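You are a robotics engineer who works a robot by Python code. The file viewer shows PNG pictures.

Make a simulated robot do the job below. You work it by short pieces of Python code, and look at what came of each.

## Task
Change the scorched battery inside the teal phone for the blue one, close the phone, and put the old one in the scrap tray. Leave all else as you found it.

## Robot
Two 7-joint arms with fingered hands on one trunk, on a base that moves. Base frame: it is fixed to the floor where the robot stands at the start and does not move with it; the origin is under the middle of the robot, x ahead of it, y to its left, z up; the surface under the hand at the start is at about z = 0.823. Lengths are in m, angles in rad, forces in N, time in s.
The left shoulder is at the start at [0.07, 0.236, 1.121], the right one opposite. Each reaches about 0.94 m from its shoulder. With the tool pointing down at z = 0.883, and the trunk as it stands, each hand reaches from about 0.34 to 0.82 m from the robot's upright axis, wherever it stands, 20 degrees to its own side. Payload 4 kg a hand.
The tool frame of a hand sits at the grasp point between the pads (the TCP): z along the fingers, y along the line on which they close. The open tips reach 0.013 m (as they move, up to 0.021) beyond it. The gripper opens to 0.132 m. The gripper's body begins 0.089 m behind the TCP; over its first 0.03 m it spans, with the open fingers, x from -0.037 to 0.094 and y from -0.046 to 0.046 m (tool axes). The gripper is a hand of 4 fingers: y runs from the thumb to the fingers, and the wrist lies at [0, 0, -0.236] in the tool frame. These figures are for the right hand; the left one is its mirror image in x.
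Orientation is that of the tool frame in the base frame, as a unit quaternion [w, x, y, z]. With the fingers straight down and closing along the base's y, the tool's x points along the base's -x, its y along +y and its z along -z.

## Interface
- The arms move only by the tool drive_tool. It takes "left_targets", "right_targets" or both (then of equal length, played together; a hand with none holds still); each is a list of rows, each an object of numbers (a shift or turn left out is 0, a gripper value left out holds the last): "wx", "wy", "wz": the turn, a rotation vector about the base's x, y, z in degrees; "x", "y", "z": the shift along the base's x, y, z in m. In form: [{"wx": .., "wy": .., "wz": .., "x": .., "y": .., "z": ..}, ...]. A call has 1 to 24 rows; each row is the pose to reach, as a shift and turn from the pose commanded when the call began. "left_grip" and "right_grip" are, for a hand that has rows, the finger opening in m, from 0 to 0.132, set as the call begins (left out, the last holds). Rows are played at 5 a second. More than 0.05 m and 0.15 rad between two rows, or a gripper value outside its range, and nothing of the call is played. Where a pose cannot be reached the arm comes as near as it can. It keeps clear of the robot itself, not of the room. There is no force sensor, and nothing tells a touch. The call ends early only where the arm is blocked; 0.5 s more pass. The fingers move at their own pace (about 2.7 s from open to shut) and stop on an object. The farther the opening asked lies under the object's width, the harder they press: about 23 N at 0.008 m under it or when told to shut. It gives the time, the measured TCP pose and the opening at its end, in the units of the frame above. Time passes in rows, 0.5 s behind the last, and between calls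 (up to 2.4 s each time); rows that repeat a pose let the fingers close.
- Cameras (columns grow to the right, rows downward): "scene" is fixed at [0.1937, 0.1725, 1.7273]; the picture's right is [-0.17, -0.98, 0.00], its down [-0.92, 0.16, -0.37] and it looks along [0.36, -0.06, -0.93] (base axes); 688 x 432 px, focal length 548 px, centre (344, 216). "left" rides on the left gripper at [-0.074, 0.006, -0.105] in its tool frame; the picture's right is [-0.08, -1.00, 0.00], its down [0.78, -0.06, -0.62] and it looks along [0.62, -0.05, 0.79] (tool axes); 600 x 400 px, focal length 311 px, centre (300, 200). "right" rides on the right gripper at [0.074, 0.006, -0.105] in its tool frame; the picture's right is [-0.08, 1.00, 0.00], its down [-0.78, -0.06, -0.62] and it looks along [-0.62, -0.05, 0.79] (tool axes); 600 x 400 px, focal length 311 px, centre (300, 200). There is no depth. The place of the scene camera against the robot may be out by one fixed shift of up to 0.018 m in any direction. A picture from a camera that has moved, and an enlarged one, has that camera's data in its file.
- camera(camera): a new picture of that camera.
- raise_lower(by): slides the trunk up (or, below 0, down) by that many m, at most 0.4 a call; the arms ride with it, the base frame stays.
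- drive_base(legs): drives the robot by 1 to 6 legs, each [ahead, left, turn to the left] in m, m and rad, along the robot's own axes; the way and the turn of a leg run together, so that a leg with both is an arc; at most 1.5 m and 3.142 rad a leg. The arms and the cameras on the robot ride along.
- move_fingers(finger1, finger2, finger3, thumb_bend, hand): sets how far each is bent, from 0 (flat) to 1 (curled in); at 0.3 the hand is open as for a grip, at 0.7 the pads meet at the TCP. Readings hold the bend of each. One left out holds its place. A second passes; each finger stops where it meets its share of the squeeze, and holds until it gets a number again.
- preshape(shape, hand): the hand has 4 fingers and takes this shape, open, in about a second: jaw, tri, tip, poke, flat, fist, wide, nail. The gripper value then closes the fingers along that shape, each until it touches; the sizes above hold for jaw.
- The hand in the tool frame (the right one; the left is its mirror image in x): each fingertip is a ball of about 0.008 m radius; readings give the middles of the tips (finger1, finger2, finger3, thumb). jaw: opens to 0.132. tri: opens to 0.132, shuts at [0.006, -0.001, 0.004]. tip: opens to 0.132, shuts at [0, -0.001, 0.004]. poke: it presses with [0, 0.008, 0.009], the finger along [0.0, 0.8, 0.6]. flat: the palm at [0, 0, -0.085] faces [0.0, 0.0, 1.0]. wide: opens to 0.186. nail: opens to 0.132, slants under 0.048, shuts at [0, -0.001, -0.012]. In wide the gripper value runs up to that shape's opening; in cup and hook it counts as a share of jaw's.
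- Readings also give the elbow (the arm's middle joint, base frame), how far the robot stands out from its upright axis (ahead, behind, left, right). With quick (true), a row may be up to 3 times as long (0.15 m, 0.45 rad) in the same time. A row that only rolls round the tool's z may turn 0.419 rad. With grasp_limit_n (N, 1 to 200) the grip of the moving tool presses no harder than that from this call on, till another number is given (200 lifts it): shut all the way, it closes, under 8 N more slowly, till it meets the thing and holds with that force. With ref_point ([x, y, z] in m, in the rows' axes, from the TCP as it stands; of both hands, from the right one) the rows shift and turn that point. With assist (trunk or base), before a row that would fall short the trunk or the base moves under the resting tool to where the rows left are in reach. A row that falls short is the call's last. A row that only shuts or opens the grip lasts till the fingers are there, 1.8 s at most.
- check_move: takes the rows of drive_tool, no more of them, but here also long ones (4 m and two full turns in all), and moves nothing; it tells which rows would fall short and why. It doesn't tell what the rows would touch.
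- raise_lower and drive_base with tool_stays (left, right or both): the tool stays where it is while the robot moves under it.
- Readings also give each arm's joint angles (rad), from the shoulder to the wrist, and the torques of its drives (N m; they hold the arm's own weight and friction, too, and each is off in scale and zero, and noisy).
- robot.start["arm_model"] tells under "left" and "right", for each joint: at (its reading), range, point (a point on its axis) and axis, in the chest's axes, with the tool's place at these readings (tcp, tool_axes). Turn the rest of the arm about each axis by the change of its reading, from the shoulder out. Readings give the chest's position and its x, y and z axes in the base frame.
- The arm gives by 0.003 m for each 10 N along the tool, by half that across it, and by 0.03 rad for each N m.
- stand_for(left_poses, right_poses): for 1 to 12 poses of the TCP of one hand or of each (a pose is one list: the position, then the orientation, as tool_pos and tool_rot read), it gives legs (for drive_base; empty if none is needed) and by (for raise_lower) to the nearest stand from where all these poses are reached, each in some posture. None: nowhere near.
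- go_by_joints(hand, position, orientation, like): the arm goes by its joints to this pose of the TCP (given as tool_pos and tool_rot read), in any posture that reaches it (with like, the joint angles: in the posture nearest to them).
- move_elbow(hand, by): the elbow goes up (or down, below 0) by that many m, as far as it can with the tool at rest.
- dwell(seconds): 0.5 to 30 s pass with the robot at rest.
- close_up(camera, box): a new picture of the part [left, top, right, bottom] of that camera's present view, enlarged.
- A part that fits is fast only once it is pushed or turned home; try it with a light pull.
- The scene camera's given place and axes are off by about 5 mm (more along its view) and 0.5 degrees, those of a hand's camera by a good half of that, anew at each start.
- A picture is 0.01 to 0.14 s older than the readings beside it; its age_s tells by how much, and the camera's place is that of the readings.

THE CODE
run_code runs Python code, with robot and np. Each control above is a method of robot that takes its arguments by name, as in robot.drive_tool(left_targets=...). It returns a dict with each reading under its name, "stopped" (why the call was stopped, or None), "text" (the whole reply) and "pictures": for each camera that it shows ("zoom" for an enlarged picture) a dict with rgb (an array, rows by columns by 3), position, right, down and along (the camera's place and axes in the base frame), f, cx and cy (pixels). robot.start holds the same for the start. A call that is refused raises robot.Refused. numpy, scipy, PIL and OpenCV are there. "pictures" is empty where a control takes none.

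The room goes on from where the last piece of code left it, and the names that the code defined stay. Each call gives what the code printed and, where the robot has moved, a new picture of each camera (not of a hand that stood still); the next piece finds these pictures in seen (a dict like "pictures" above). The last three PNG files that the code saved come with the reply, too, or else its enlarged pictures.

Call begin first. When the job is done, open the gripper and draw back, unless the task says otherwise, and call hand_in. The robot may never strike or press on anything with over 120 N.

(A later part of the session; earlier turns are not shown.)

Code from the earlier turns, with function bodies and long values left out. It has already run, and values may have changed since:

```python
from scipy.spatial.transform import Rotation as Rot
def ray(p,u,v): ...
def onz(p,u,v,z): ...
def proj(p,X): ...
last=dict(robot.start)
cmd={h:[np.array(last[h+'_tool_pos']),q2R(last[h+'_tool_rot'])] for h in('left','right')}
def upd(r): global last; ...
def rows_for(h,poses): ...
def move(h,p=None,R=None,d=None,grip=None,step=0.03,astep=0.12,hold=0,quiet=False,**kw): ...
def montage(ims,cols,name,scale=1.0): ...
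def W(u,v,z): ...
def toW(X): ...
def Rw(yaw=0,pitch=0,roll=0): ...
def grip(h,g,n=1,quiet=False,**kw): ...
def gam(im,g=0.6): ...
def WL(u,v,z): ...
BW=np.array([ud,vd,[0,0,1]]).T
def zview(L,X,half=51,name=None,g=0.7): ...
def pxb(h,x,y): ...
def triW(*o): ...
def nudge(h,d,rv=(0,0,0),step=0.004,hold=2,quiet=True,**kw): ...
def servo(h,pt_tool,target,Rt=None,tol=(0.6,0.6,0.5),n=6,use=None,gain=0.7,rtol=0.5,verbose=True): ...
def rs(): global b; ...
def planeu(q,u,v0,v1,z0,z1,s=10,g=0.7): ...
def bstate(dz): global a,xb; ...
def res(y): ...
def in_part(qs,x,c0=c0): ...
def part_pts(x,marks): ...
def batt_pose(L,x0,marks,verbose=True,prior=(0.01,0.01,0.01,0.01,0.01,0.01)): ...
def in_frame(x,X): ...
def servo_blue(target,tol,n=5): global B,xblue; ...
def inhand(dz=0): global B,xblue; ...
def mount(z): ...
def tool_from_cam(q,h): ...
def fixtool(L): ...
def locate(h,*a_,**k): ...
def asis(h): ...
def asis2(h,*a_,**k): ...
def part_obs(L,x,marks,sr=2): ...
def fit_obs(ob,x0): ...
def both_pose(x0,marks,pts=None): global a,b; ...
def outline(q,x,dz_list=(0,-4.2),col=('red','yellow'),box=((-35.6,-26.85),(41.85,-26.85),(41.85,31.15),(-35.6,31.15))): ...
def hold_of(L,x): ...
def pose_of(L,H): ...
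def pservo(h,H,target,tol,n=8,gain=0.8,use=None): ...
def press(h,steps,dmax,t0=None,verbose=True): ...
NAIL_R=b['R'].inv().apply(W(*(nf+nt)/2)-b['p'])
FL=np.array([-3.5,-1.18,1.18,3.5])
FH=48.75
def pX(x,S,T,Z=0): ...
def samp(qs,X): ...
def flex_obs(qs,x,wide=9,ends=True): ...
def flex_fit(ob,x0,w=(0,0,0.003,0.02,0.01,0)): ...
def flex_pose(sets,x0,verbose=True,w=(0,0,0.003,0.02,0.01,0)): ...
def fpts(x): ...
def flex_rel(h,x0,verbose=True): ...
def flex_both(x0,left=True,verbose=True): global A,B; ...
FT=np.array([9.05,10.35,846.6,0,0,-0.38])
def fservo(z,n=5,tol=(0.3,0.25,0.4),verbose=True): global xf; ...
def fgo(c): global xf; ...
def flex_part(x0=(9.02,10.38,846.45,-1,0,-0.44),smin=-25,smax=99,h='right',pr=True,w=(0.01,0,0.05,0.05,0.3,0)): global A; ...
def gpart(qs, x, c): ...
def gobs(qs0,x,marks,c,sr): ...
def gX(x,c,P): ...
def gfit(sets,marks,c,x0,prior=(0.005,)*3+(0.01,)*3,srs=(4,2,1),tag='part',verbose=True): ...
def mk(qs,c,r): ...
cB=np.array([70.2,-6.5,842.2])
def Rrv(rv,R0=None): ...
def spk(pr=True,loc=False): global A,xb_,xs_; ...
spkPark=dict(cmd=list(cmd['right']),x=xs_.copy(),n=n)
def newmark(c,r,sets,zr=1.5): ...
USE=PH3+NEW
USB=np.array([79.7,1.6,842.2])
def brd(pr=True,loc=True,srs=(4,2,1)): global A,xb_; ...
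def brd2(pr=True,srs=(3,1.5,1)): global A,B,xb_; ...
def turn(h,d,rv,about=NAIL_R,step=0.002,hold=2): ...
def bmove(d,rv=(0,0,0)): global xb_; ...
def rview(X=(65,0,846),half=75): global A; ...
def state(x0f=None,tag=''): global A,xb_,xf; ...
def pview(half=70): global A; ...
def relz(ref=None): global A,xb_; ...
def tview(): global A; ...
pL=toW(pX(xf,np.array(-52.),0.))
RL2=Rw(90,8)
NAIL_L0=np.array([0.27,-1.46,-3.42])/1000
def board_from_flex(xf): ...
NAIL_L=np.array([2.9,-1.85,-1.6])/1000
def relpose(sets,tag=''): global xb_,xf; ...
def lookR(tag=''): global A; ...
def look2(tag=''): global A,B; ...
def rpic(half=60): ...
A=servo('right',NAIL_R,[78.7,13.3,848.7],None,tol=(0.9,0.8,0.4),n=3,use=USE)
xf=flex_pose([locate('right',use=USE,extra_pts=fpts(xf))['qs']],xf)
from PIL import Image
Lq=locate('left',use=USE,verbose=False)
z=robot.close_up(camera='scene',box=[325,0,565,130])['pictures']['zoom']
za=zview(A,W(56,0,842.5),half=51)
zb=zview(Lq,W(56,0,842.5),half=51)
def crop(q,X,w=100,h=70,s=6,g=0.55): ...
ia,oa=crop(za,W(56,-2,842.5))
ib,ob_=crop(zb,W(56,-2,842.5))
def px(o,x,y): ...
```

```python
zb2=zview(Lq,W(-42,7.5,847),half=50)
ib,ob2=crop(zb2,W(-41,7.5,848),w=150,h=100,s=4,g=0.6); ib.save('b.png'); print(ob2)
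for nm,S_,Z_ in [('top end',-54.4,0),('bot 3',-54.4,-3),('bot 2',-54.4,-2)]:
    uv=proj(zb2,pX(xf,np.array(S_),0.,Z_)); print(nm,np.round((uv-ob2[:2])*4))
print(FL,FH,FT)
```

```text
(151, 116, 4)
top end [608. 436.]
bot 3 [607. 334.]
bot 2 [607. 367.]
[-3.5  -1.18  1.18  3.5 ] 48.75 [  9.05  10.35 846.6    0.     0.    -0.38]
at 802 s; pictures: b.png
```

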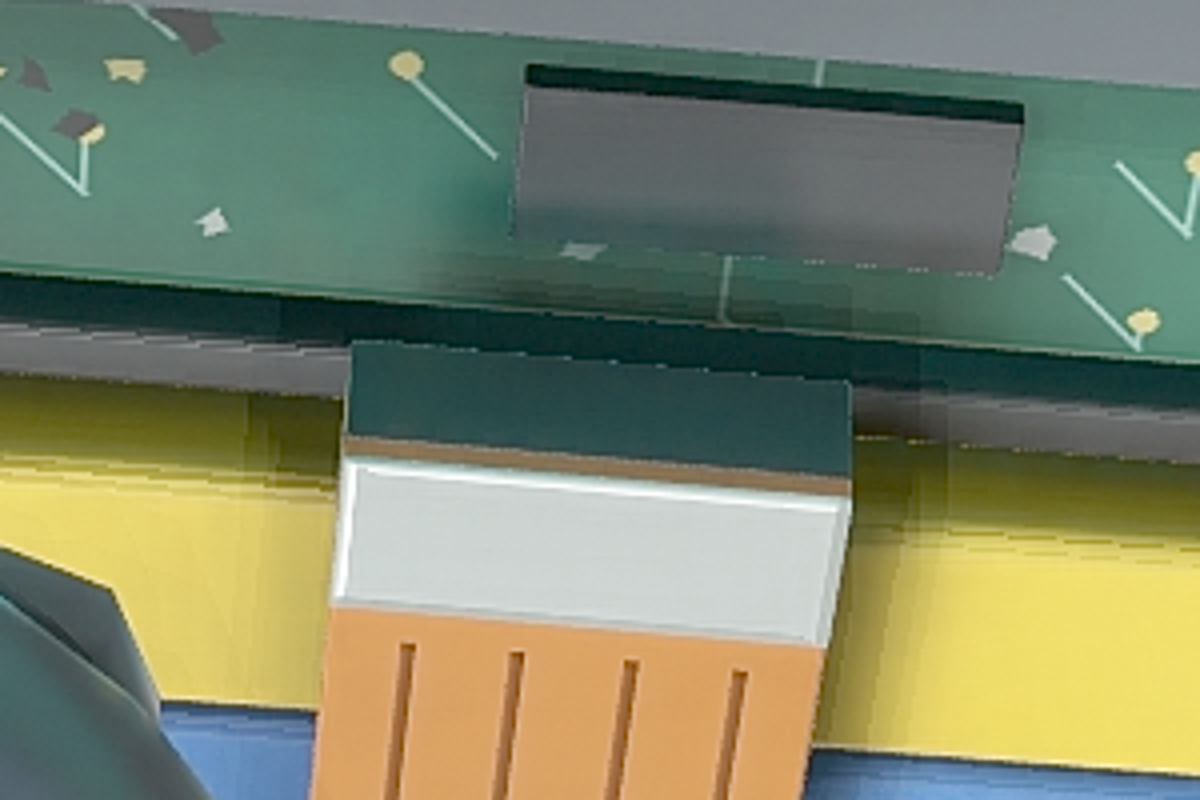

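```python
import linecache
fn=lookR.__code__.co_filename; print(fn, rpic.__code__.co_filename if callable(rpic) else '', look2.__code__.co_filename if callable(look2) else '', board_from_flex.__code__.co_filename, pview.__code__.co_filename)
print(pL,RL2.as_rotvec(),NAIL_L0,NAIL_L,NAIL_R,spkPark)
```

```text
code174 code175 code175 code173 code164
[-43.9886   8.2494 845.9595] [ 1.8582 -2.3915  0.1299] [ 0.0003 -0.0015 -0.0034] [ 0.0029 -0.0019 -0.0016] [-0.0003 -0.0015 -0.0034] {'cmd': [array([ 0.433 , -0.0205,  0.8316]), Rotation.from_matrix(array([[-0.2469, -0.9689,  0.0178],
                            [-0.969 ,  0.247 ,  0.0063],
                            [-0.0105, -0.0157, -0.9998]]))], 'x': array([78.1874, 13.2181, -8.3825, -0.4526,  0.483 ,  0.2484]), 'n': array([-1.1767, -1.1065, -1.7407])}
at 802 s; pictures: none, as the robot has not moved
```

```python
pL=toW(pX(xf,np.array(-52.2),0.)); print('left plug top',pL)
B=locate('left',use=USE); cur=toW(B['p']+B['R'].apply(NAIL_L)); print('nail',cur)
nudge('left',pL+[0,0,5]-cur,step=0.004,hold=2)
A=locate('right',use=USE); B=locate('left',use=USE); print('nail',toW(B['p']+B['R'].apply(NAIL_L)))
X=W(*(pL+[0,0,3]))
za=zview(A,X,half=51,name='r.png'); zb=zview(B,X,half=51,name='l.png')
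print(last['left_fingertips'],last['left_finger_gap'])
```

```text
left plug top [-39.2701   7.5522 849.4564]
left n 12 good 10 TCP(P) [-52.54   6.84 867.95] minus reading [-2.28  1.64 -1.65] rot [ 0.66 -1.36 -0.57]
nail [-50.9803   8.9916 870.2503]
right n 11 good 10 TCP(P) [ 59.45   2.38 869.4 ] minus reading [2.77 2.1  0.4 ] rot [ 0.5  -0.46  0.03]
left n 13 good 10 TCP(P) [-41.62   8.69 850.26] minus reading [-2.46  2.1  -2.53] rot [ 1.17 -0.93 -0.37]
nail [-38.9184   9.0306 852.5302]
[[-0.0233, 0.103, -0.0111], [0.0001, 0.0149, -0.0114], [0.0237, 0.1017, -0.0122], [0.0011, -0.017, -0.0123]] 0.0133
at 803 s; pictures: scene, left, r.png, l.png
```

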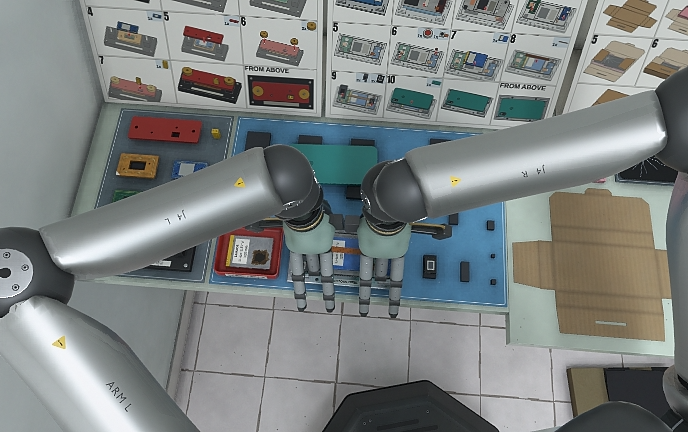

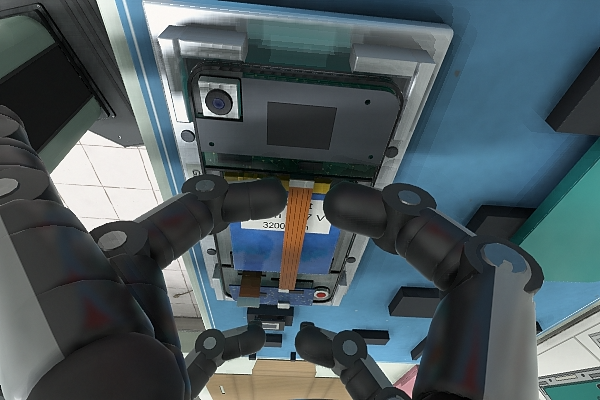

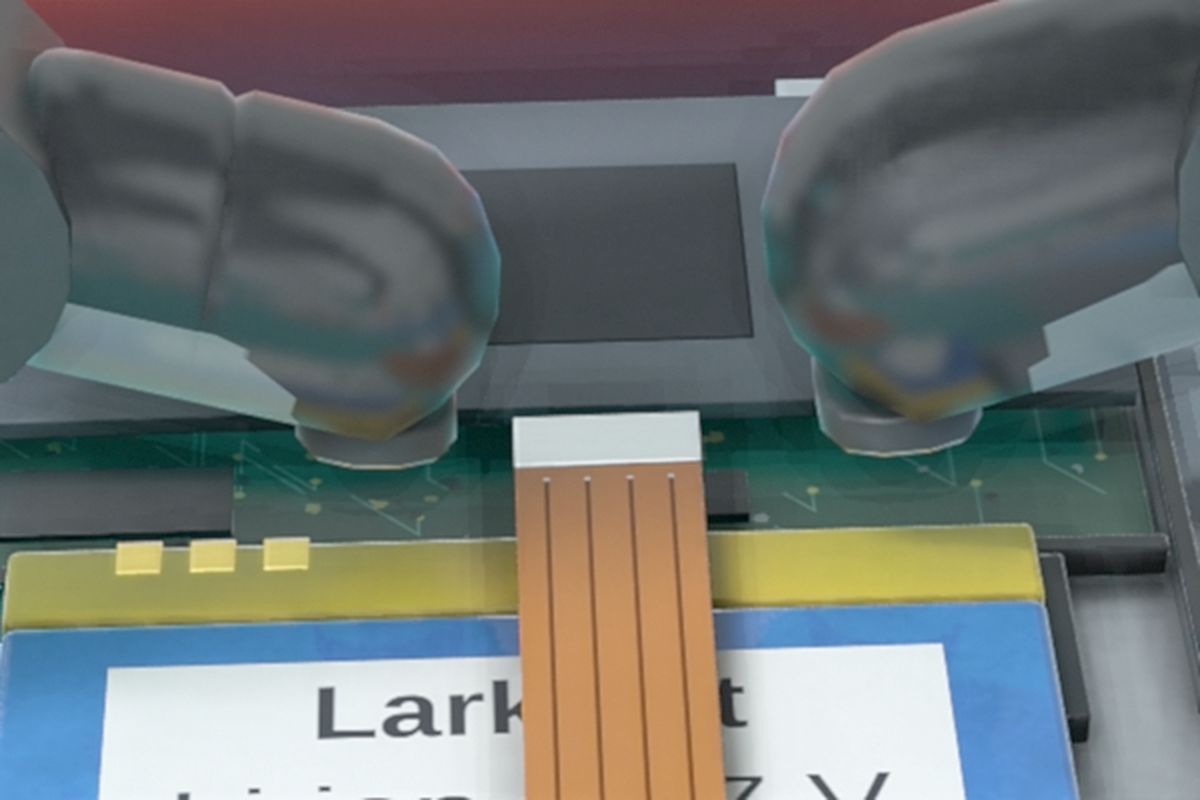

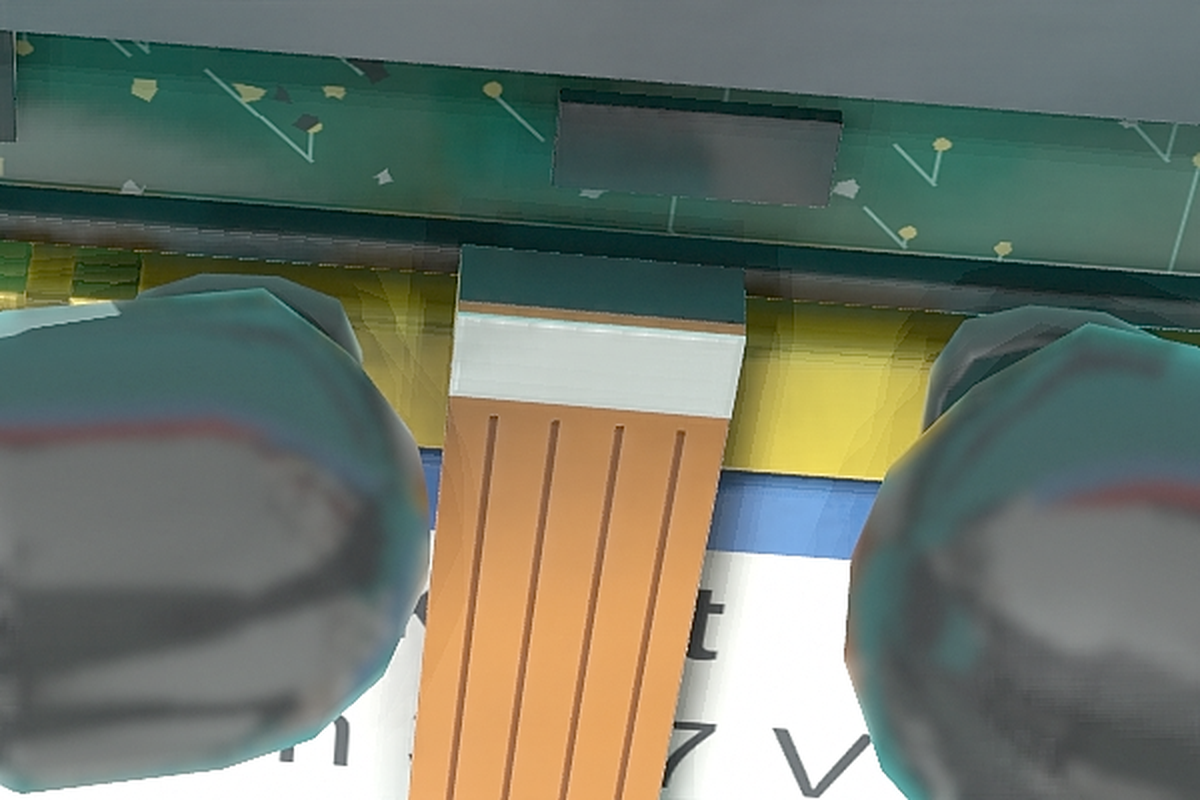

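```python
def line_uz(q,x,y):
    o,d=ray(q,x,y); o=toW(o); d=BW.T@d; return o,d
def nailc(pr,pl_,r=4.5):
    (o1,d1),(o2,d2)=line_uz(za,*pxb('right',*pr)),line_uz(zb,*pxb('left',*pl_))
    # u_c + r on ray 1, u_c - r on ray 2, same z
    M=np.array([[1,-d1[0]/d1[2]],[1,-d2[0]/d2[2]]]); b_=np.array([o1[0]-o1[2]*d1[0]/d1[2]-r,o2[0]-o2[2]*d2[0]/d2[2]+r])
    u_,z_=np.linalg.solve(M,b_); return np.array([u_,o1[1]+d1[1]*(z_-o1[2])/d1[2],z_])
nf_=nailc((376,468),(235,274)); nt_=nailc((897,455),(1045,307)); print(nf_,nt_)
c1=triW((za,*pxb('right',514,467)),(zb,*pxb('left',450,396))); c2=triW((za,*pxb('right',701,461)),(zb,*pxb('left',734,418)))
c3=triW((za,*pxb('right',512,417)),(zb,*pxb('left',455,315))); c4=triW((za,*pxb('right',699,411)),(zb,*pxb('left',744,337)))
pc=(c1+c2+c3+c4)/4; print('plug top centre',pc,'nail mid - plug',(nf_+nt_)/2-pc)
print('NAIL_L est',B['R'].inv().apply(W(*((nf_+nt_)/2))-B['p'])*1000)
```

```text
[-39.0481  -5.2148 851.5182] [-39.5238  23.5578 851.0017]
[-36.66   2.34 849.78] [array([ 0.5, -0. ]), array([0.7, 0.1])]
[-36.55  12.78 849.88] [array([ 0.3, -0. ]), array([0.4, 0.1])]
[-40.92   2.3  850.03] [array([ 0.9, -0.1]), array([1.4, 0.1])]
[-40.82  12.77 850.11] [array([ 1.6, -0.2]), array([2.5, 0.4])]
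plug top centre [-38.7337   7.5501 849.9478] nail mid - plug [-0.5522  1.6214  1.3122]
NAIL_L est [ 2.3346 -1.9632 -0.4016]
at 803 s; pictures: none, as the robot has not moved
```

```python
nudge('left',[0.3,-1.8,-3.4],step=0.001,hold=2)
A=locate('right',use=USE); B=locate('left',use=USE); print('nail',toW(B['p']+B['R'].apply(NAIL_L)))
X=W(*(pL+[0,0,1]))
za=zview(A,X,half=51); zb=zview(B,X,half=51)
montage([gam(za['rgb'],0.7)[::-1,::-1],gam(zb['rgb'],0.7)],2,'m.png',scale=1.3)
lookR('left down')
```

```text
right n 10 good 8 TCP(P) [ 59.53   2.15 869.46] minus reading [2.85 1.87 0.56] rot [ 0.67 -0.48 -0.08]
left n 13 good 10 TCP(P) [-42.24   7.68 847.21] minus reading [-2.19  2.46 -2.59] rot [ 1.33 -0.93 -0.4 ]
nail [-38.4725   7.337  849.4659]
left down board [4.56 3.48 2.83 0.45 1.77 2.27] 19 flex [ 12.66   7.05 847.03  -1.03   2.5   -0.78] | R plug [ 60.63   3.22 841.55] rel [-1.41  0.75 -3.08]
at 804 s; pictures: scene, left, m.png
```

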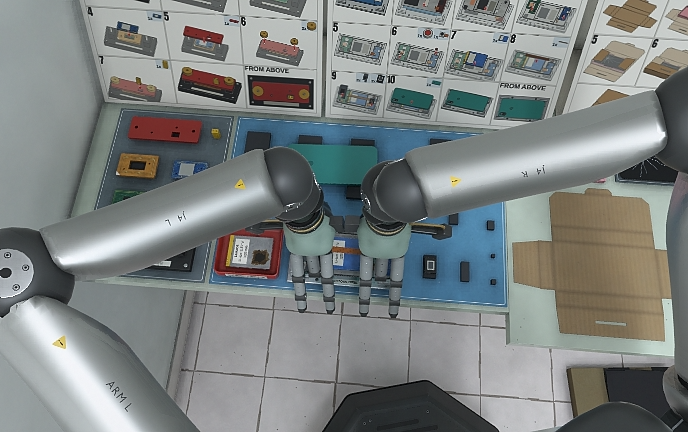

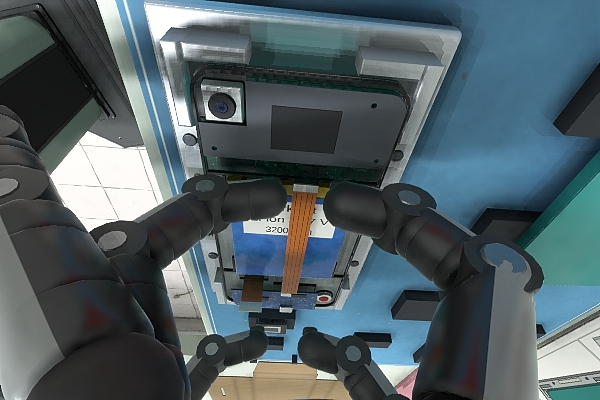

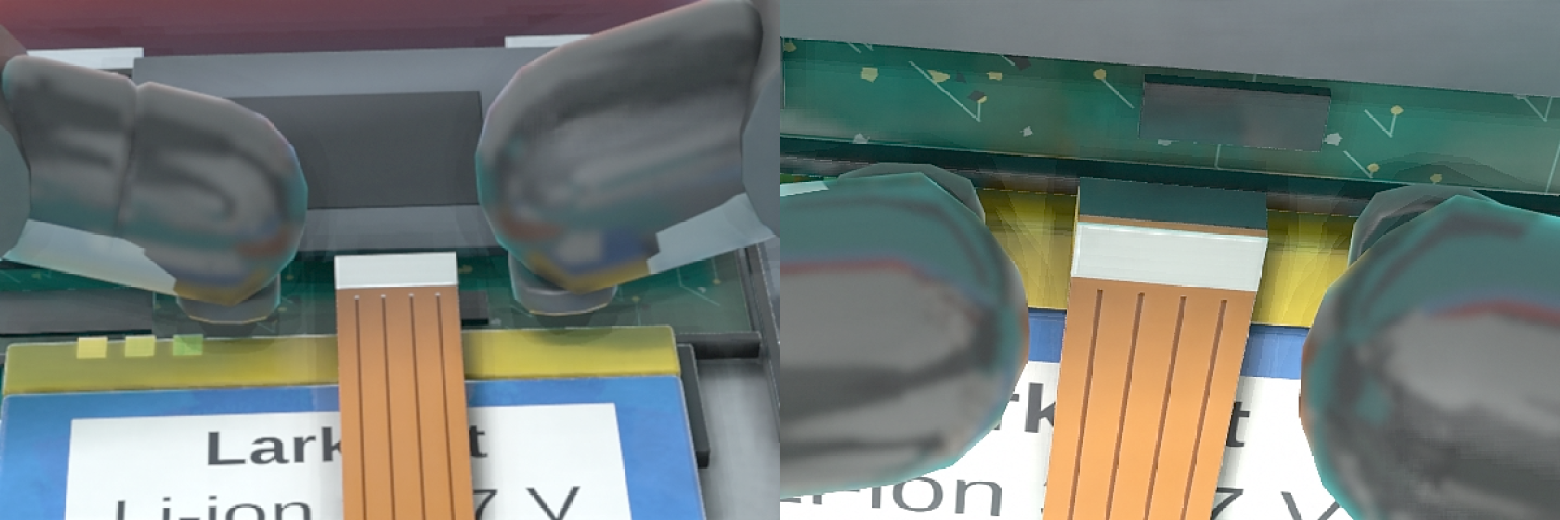

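```python
nudge('left',[0,0,-0.5],step=0.001,hold=1)
grip('left',0.0015,8,grasp_limit_n=3)
def both_zoom(X,half=51,name='m.png',loc=True,scale=1.3):
    global A,B,za,zb
    if loc: A=locate('right',use=USE,verbose=False); B=locate('left',use=USE,verbose=False)
    za=zview(A,W(*X),half=half); zb=zview(B,W(*X),half=half)
    ims=[gam(za['rgb'],0.7)[::-1,::-1],gam(zb['rgb'],0.7)]
    if name: montage(ims,2,name,scale=scale)
    return ims
both_zoom(pL+[0,0,1])
xb_=board_from_flex(xf); lookR('left closed')
print('nailL',toW(B['p']+B['R'].apply(NAIL_L)),last['left_joint torques'])
```

```text
left ask 0.0015 gap 0.0032 bend [0.13, 0.74, 0.14, 0.89] tips [[-0.023, 0.0911, -0.004], [0.0, 0.0092, -0.0103], [0.0232, 0.0913, -0.0022], [0.0002, -0.0127, -0.0126]]
left closed board [ 4.53  5.25  3.29 -0.53 -1.63  2.84] 18 flex [ 12.53   8.25 846.87  -1.1    2.69  -0.24] | R plug [ 60.58   3.26 841.5 ] rel [-0.5   4.34 -3.05]
nailL [-39.367    7.0923 848.6023] [18.41, -0.48, 7.87, -1.8, 0.37, 0.25, 0.25]
at 807 s; pictures: scene, left, m.png
```

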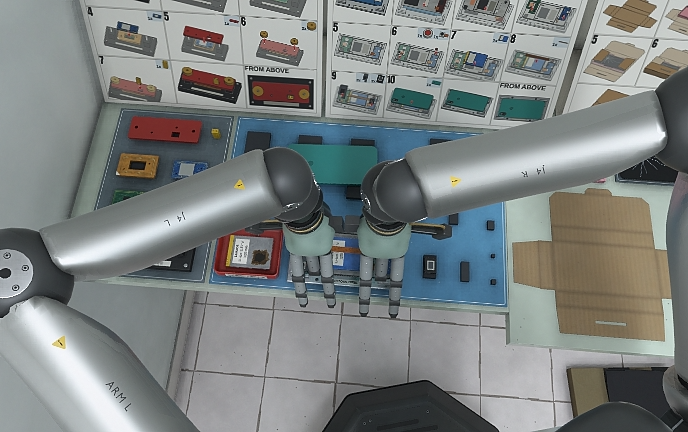

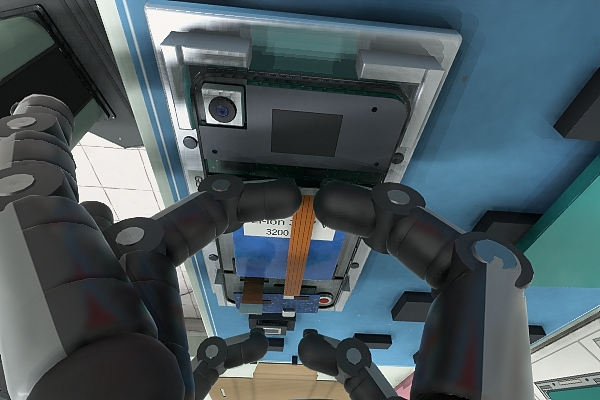

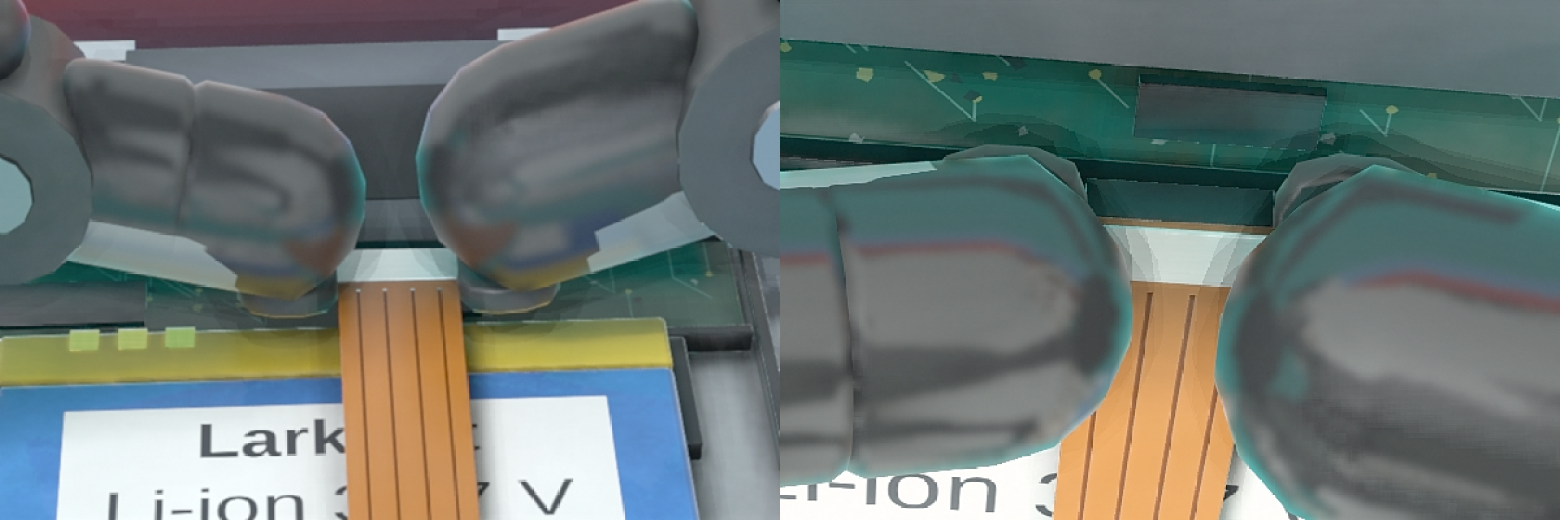

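```python
grip('right',0.013,3,grasp_limit_n=5)
Rt=Rrv([0,0.3,3.0])
tg=gX(xb_,cB,USB+[0,0.3,1.3]); print(tg)
cur=toW(A['p']+A['R'].apply(NAIL_R)); print('cur',cur, 'tool rot',np.degrees(BW.T@(A['R']*Rw(90).inv()).as_rotvec()))
turn('right',tg+[0,0,12]-cur,(0,0,1.0),step=0.006)
lookR('above')
tg=gX(xb_,cB,USB+[0,0.3,1.3])
A=servo('right',NAIL_R,tg+[0,0,3],None,tol=(0.7,0.7,0.8),n=3,use=USE); lookR('near')
tg=gX(xb_,cB,USB+[0,0.3,1.3])
A=servo('right',NAIL_R,tg,None,tol=(0.8,0.7,0.35),n=3,use=USE); lookR('at')
print('tg',tg)
both_zoom(gX(xb_,cB,[72,2,842.2]),half=55);
```

```text
right ask 0.013 gap 0.0127 bend [0.02, 0.71, 0.01, 0.56] tips [[0.0234, 0.1011, -0.0112], [0.0, 0.0147, -0.0107], [-0.0227, 0.1024, -0.0123], [-0.0001, -0.0163, -0.0127]]
[ 83.7662   7.6195 846.9762]
cur [ 59.8339   4.1196 870.7235] tool rot [0.5215 0.1914 1.6702]
above board [ 5.34  5.46  3.66 -0.79 -1.65  3.28] 8 flex [ 12.98   8.2  847.14  -1.07   2.71   0.01] | R plug [ 60.3    3.32 841.43] rel [-0.21  4.39 -3.24]
 servo [ 83.94   8.11 859.63] rot err [0. 0. 0.] cmd [ 78.9   2.3 857.2]
 servo [ 84.04   7.28 852.06] rot err [0. 0. 0.] cmd [ 79.3   2.3 848.7]
 servo [ 84.15   8.11 850.54] rot err [0. 0. 0.] cmd [ 79.6   2.7 847.5]
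near board [ 5.59  5.07  4.97 -0.59 -3.51  3.02] 3 flex [ 12.77   8.07 847.29  -0.95   2.14  -0.24] | R plug [ 59.76   3.34 841.12] rel [-0.3   5.67 -3.22]
 servo [ 84.2    8.06 850.77] rot err [0. 0. 0.] cmd [ 79.6   2.7 847.5]
right n 5 good 3 TCP(P) [ 85.     8.02 843.4 ] minus reading [ 3.8   2.73 -3.2 ] rot [-0.11  1.88  0.55]
 servo [ 84.15   8.66 848.41] rot err [0. 0. 0.] cmd [ 80.    2.3 846.2]
 servo [ 85.53   7.23 848.1 ] rot err [0. 0. 0.] cmd [ 80.4   1.5 846.6]
 servo [ 84.98   6.9  849.51] rot err [0. 0. 0.] cmd [ 79.9   1.5 847.2]
at board [ 5.39  5.22  4.51 -0.59 -3.5   3.16] 2 flex [ 12.62   8.11 847.17  -0.91   2.37  -0.12] | R plug [ 59.83   3.36 841.25] rel [-0.25  5.9  -3.24]
tg [ 84.7402   7.4708 848.9432]
at 814 s; pictures: scene, right, m.png
```

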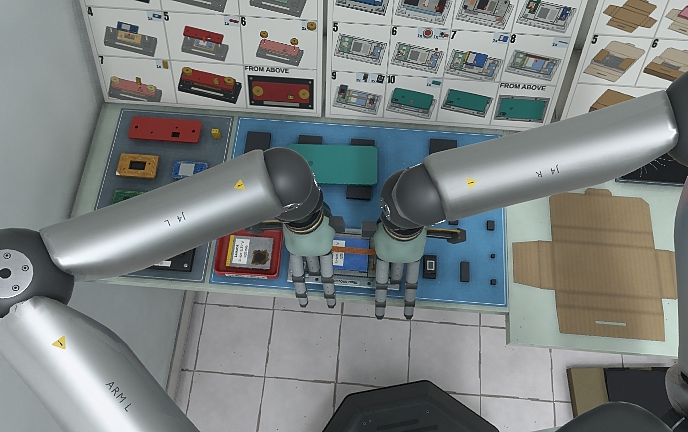

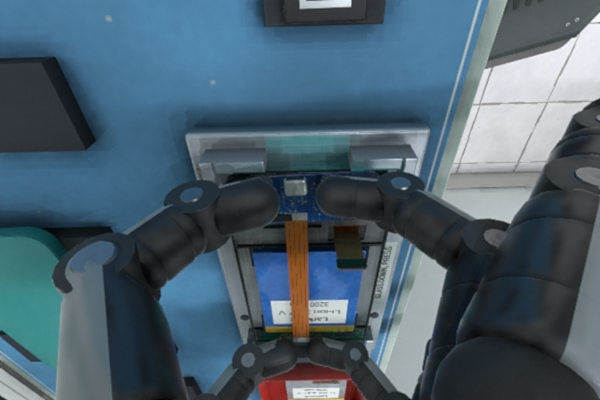

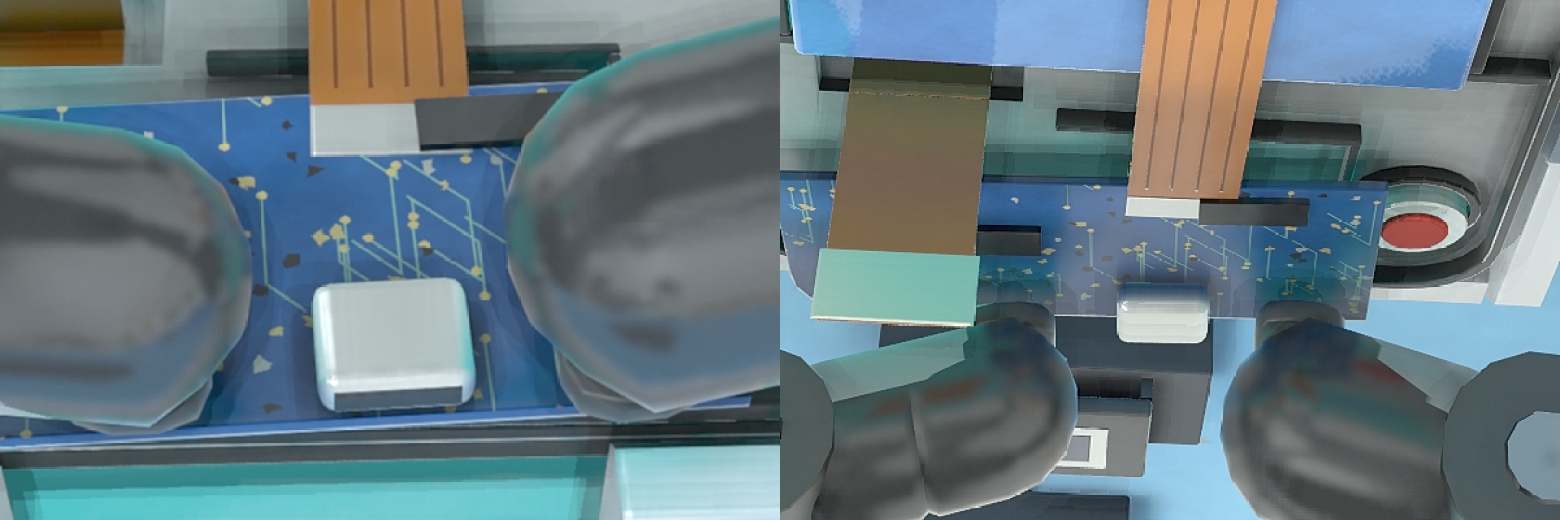

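```python
def mR(x,y,s=1.3): return (600-x/s,400-y/s)
def mL(x,y,s=1.3): return (x/s-600,y/s)
def nailc(pr,pl_,r=4.5):
    (o1,d1),(o2,d2)=line_uz(za,*pr),line_uz(zb,*pl_)
    M=np.array([[1,-d1[0]/d1[2]],[1,-d2[0]/d2[2]]]); b_=np.array([o1[0]-o1[2]*d1[0]/d1[2]-r,o2[0]-o2[2]*d2[0]/d2[2]+r])
    u_,z_=np.linalg.solve(M,b_); return np.array([u_,o1[1]+d1[1]*(z_-o1[2])/d1[2],z_])
nf_=nailc(mR(140,432),mL(1015,303)); nt_=nailc(mR(640,421),mL(1298,301)); print(nf_,nt_)
e1=triW((za,*mR(311,156)),(zb,*mL(1126,215)))
e2=triW((za,*mR(395,391)),(zb,*mL(1162,342)))
print('model: plug corner',toW(pX(xf,np.array(54.3),-5.25)))
xb_=board_from_flex(xf); print('usb top +u edge',gX(xb_,cB,USB+[3.6,0,3.2]),'usb base',gX(xb_,cB,USB))
print(A['good'],B['good'],toW(A['p']+A['R'].apply(NAIL_R)))
```

```text
[ 86.5777  -7.0981 849.3228] [ 85.8687  21.2545 848.3637]
[ 68.26   2.77 846.35] [array([ 0.3, -0. ]), array([0.2, 0. ])]
[ 88.95   7.41 849.8 ] [array([-1.4,  0.1]), array([-0.8, -0.1])]
model: plug corner [ 66.8632   2.7222 845.009 ]
usb top +u edge [ 87.541    7.6079 849.8758] usb base [ 84.0612   7.3743 846.5536]
7 8 [ 85.1836   6.9627 849.7098]
at 814 s; pictures: none, as the robot has not moved
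```

```python
nudge('right',[-1.0,0.2,-1.6],step=0.001,hold=2)
print(last['right_joint torques'])
grip('right',0.0,7,grasp_limit_n=5)
both_zoom([76,6,845.5],half=55);
print(A['good'],B['good'],toW(A['p']+A['R'].apply(NAIL_R)),last['right_joint torques'],last['left_finger_gap'])
```

```text
[19.61, 3.27, 6.83, -2.24, -0.17, -0.01, -0.06]
right ask 0.0 gap 0.0017 bend [0.21, 0.74, 0.17, 0.88] tips [[0.0232, 0.0821, 0.0009], [0.0007, 0.0086, -0.0098], [-0.0225, 0.0868, -0.0015], [0.0, -0.0106, -0.012]]
right n 9 good 5 TCP(P) [ 85.16   5.11 843.82] minus reading [ 4.89  3.05 -1.88] rot [ 0.66 -0.3   0.73]
5 9 [ 84.6281   8.1051 847.9167] [19.56, 3.01, 6.77, -2.43, -0.15, 0.02, -0.07] 0.0028
at 817 s; pictures: scene, right, m.png
```

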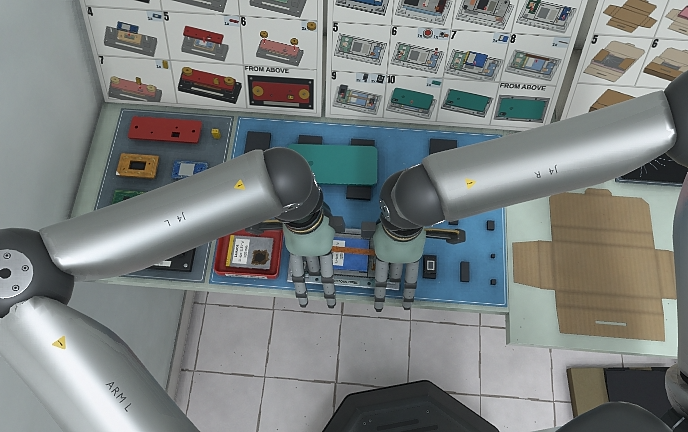

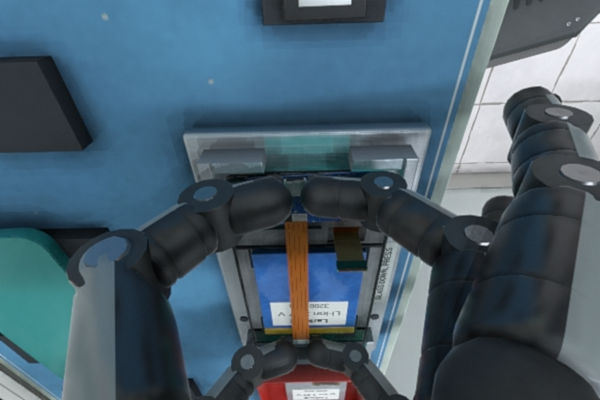

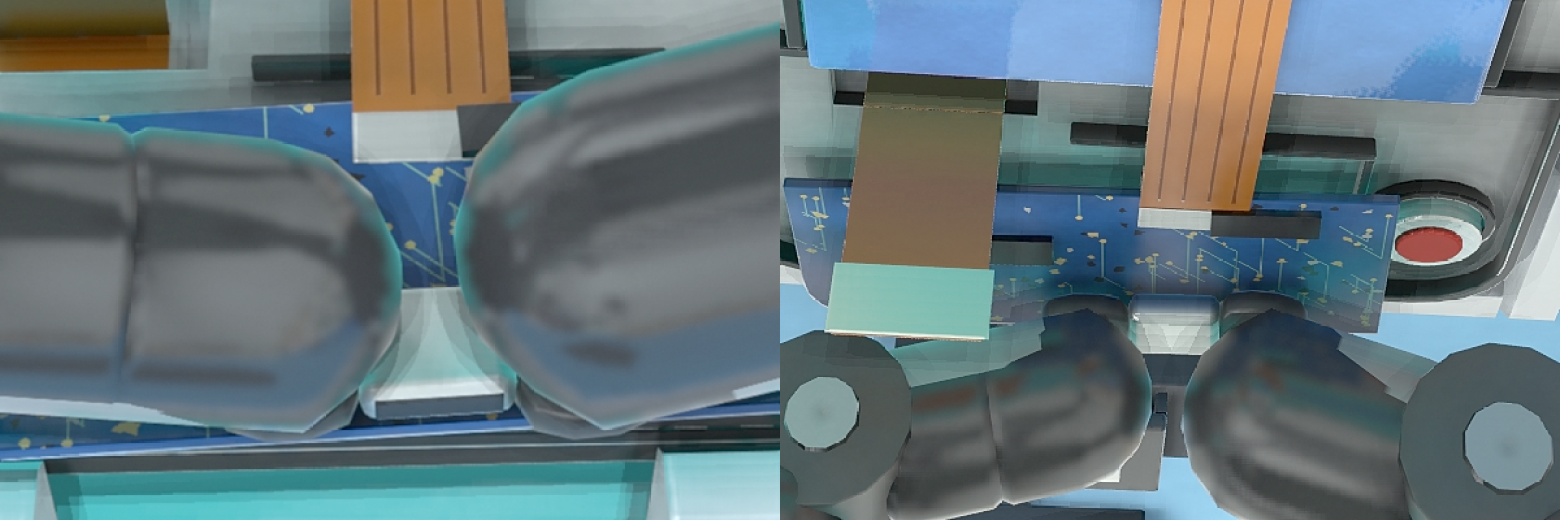

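```python
def nudge2(dl,dr,rvl=(0,0,0),rvr=(0,0,0),n=6,hold=2):
    a={}; ends={}
    for h,d,rv,ab in (('left',dl,rvl,NAIL_L),('right',dr,rvr,NAIL_R)):
        p,R=cmd[h]; poses=[]
        for k in list(range(1,n+1))+[n]*hold:
            R2=Rot.from_rotvec(BW@np.radians(rv)*k/n)*R
            poses.append((p+R.apply(ab)+BW@np.array(d,float)/1000*k/n-R2.apply(ab),R2))
        a[h+'_targets']=rows_for(h,poses); ends[h]=poses[-1]
    r=upd(robot.drive_tool(**a))
    for h in ends: cmd[h]=[np.array(ends[h][0]),ends[h][1]]
    if r['stopped']: print('STOP',r['stopped'],r['text'])
    return r
nudge2([0,0,0.8],[0,0,4.0],n=5)
def lookL(tag=''):
    global A,B,xf,xb_
    pts=fpts(xf)
    A=locate('right',use=USE,extra_pts=pts,verbose=False); B=locate('left',use=USE,extra_pts=pts,verbose=False)
    xf=flex_pose([A['qs'],B['qs']],xf,verbose=False,w=(0,0,0.003,0.02,0.003,0)); xb_=board_from_flex(xf)
    print(tag,'flex',np.round(xf,2),'R plug top',np.round(toW(pX(xf,np.array(52.2),0.)),2),'L plug top',np.round(toW(pX(xf,np.array(-52.2),0.)),2),A['good'],B['good'],'gaps',last['left_finger_gap'],last['right_finger_gap'])
xf=xf+[0,0,2,0,-1.4,0]; lookL('lifted')
both_zoom([66,6,847],half=55,loc=False);
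```

```text
lifted flex [ 12.55   8.41 849.79  -1.8    1.46   0.17] R plug top [ 64.73   8.55 848.46] L plug top [-39.64   8.28 851.13] 6 7 gaps 0.0025 0.0016
at 818 s; pictures: scene, m.png
```

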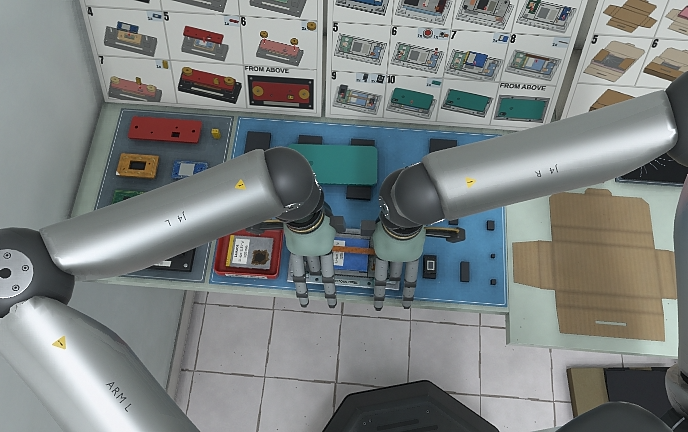

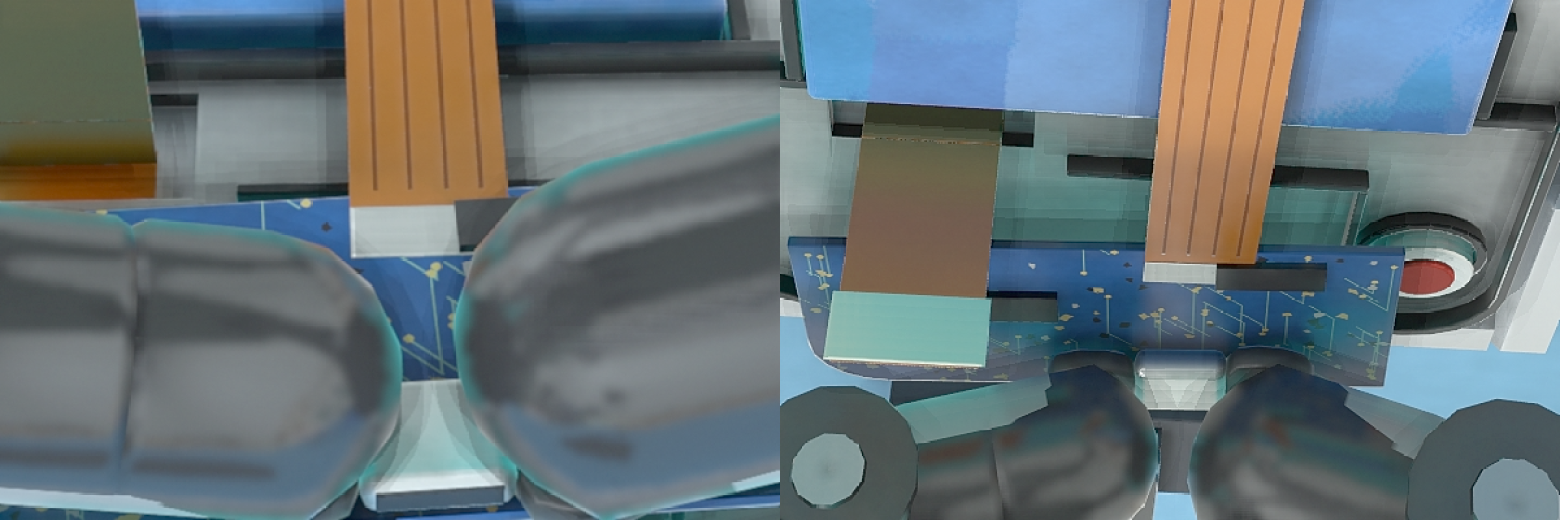

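```python
nudge2([-9,-9.3,0],[-9,-4.3,0],rvl=(0,0,2.3),rvr=(0,0,2.3),n=10)
xf=xf+[-9,-7.2,0,0,0,2.3]; lookL('moved')
both_zoom([58,0,847],half=55,loc=False);
```

```text
moved flex [  0.83   0.17 845.21   3.31   2.     1.64] R plug top [ 52.98   1.71 843.43] L plug top [-51.31  -1.38 846.99] 7 8 gaps 0.0 0.0005
at 821 s; pictures: scene, right, left, m.png
```

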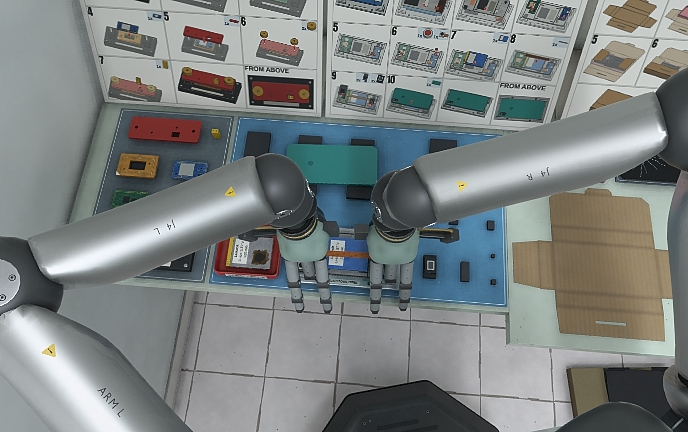

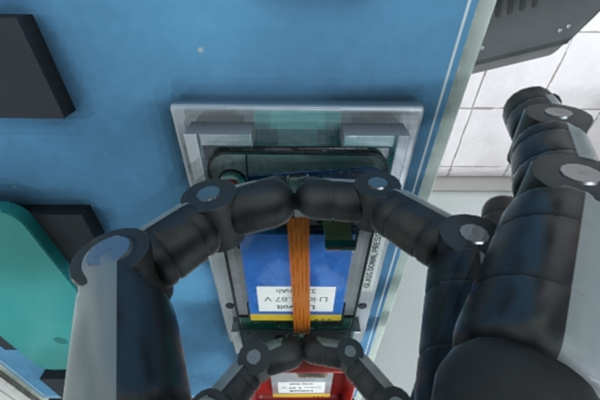

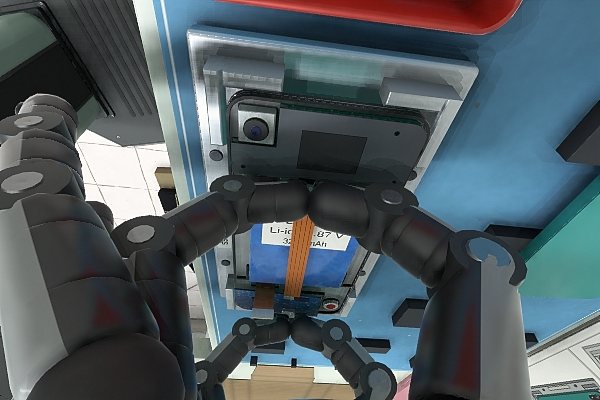

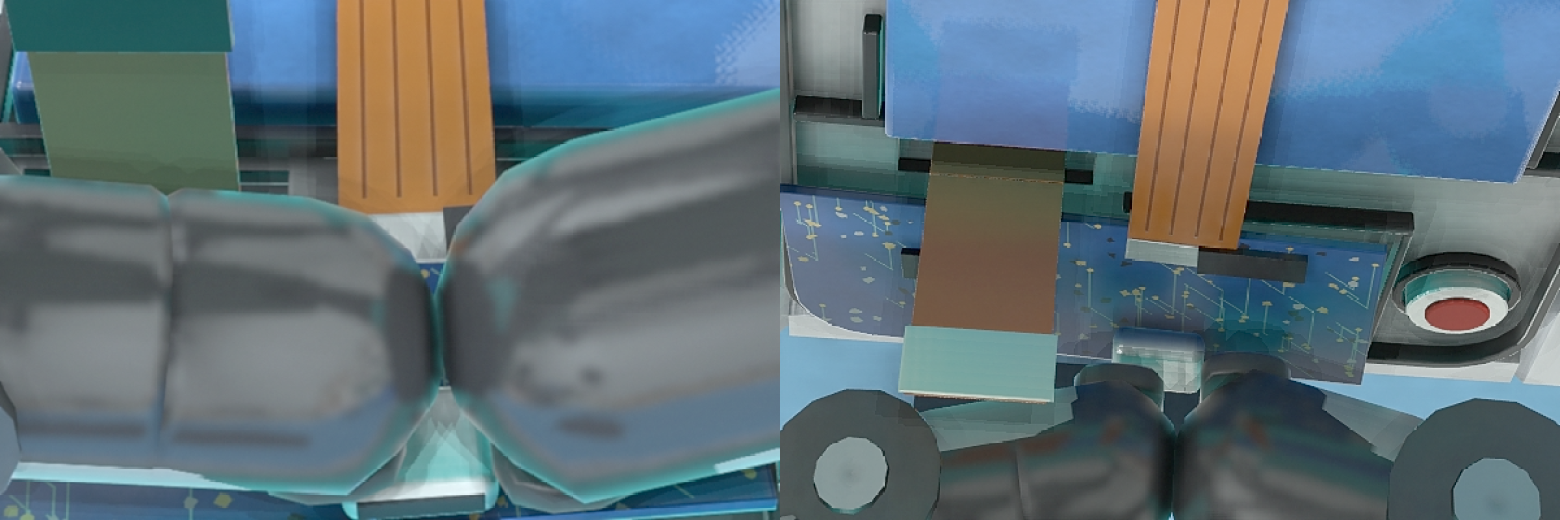

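```python
i1=both_zoom([-48,-1,848],half=51,loc=False,name=None)
nudge2([0,0,3],[0,0,3],n=3,hold=1)
i2=both_zoom([-48,-1,848],half=51,name=None)
montage(i1+i2,2,'m.png',scale=1.2)
```

```text
at 822 s; pictures: scene, left, m.png
```

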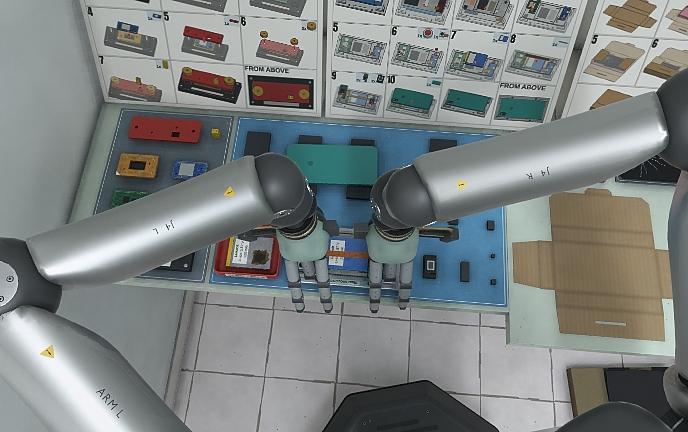

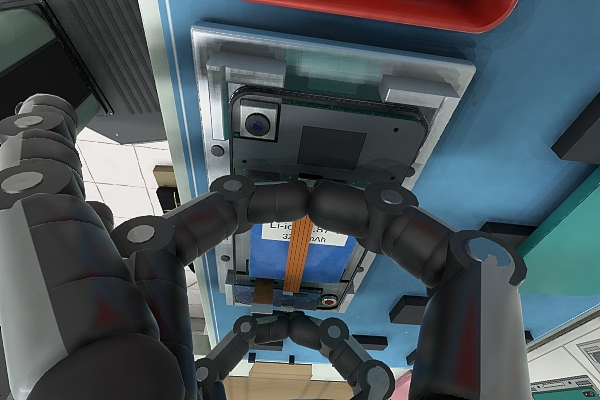

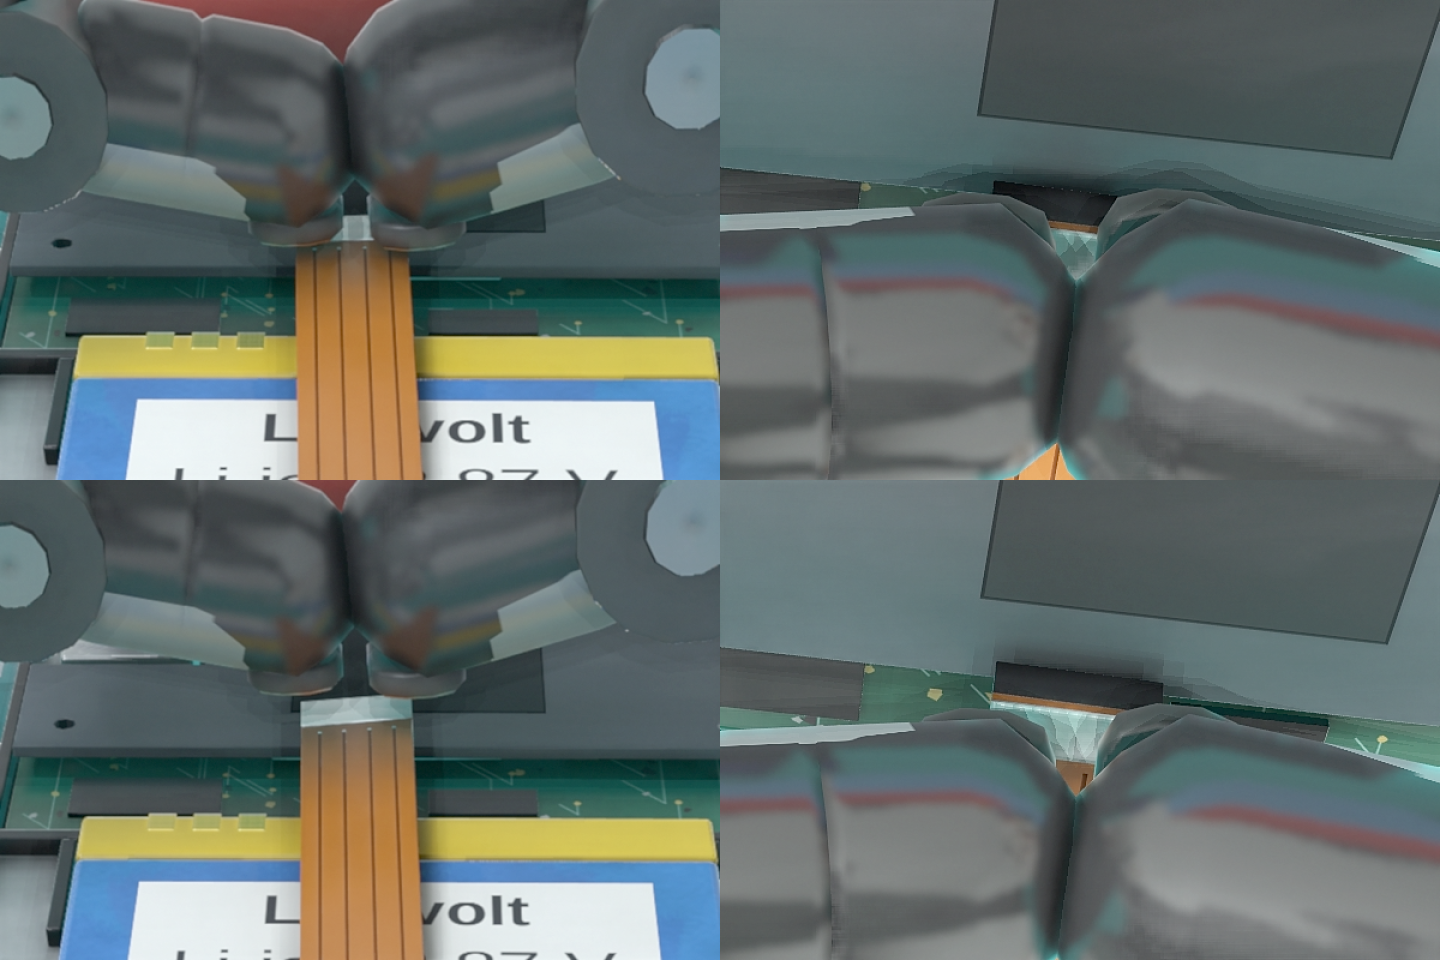

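```python
nudge2([0,0,12],[0,0,12],n=3,hold=0)
grip('right',0.03,1,quiet=True,grasp_limit_n=5); grip('left',0.04,1,quiet=True,grasp_limit_n=5)
move('left',WL(-50,-5,890),Rw(90,28),quiet=True,step=0.01,hold=1)
move('right',W(52,0,876),Rw(90),quiet=True,step=0.008,hold=3)
xf=np.array([3,1.5,847,3,2,1.6])
A=locate('right',use=USE,extra_pts=fpts(xf)+[W(70,-20,844),W(70,15,844)]); B=locate('left',use=USE)
xf=flex_pose([A['qs']],xf)
i1=both_zoom([60,0,845],half=70,loc=False,name=None)
Image.fromarray(i1[0]).resize((1200,800),Image.LANCZOS).save('r.png'); Image.fromarray(i1[1]).resize((1200,800),Image.LANCZOS).save('l.png')
```

```text
right n 19 good 13 TCP(P) [ 54.37   3.7  875.8 ] minus reading [2.38 1.63 0.3 ] rot [ 0.73 -0.73 -0.02]
left n 14 good 11 TCP(P) [-53.7   -2.31 886.65] minus reading [-2.9   1.71 -2.65] rot [ 1.26 -0.98 -0.19]
flex [  3.48  -0.11 847.67   3.13   1.22   1.31] n 56 ends 2 rms 0.014 stations [-48, -46, -42, -36, -30, -22, -14, 14, 22, 30, 36, 42, 46, 48]
at 828 s; pictures: scene, right, left, r.png, l.png
```

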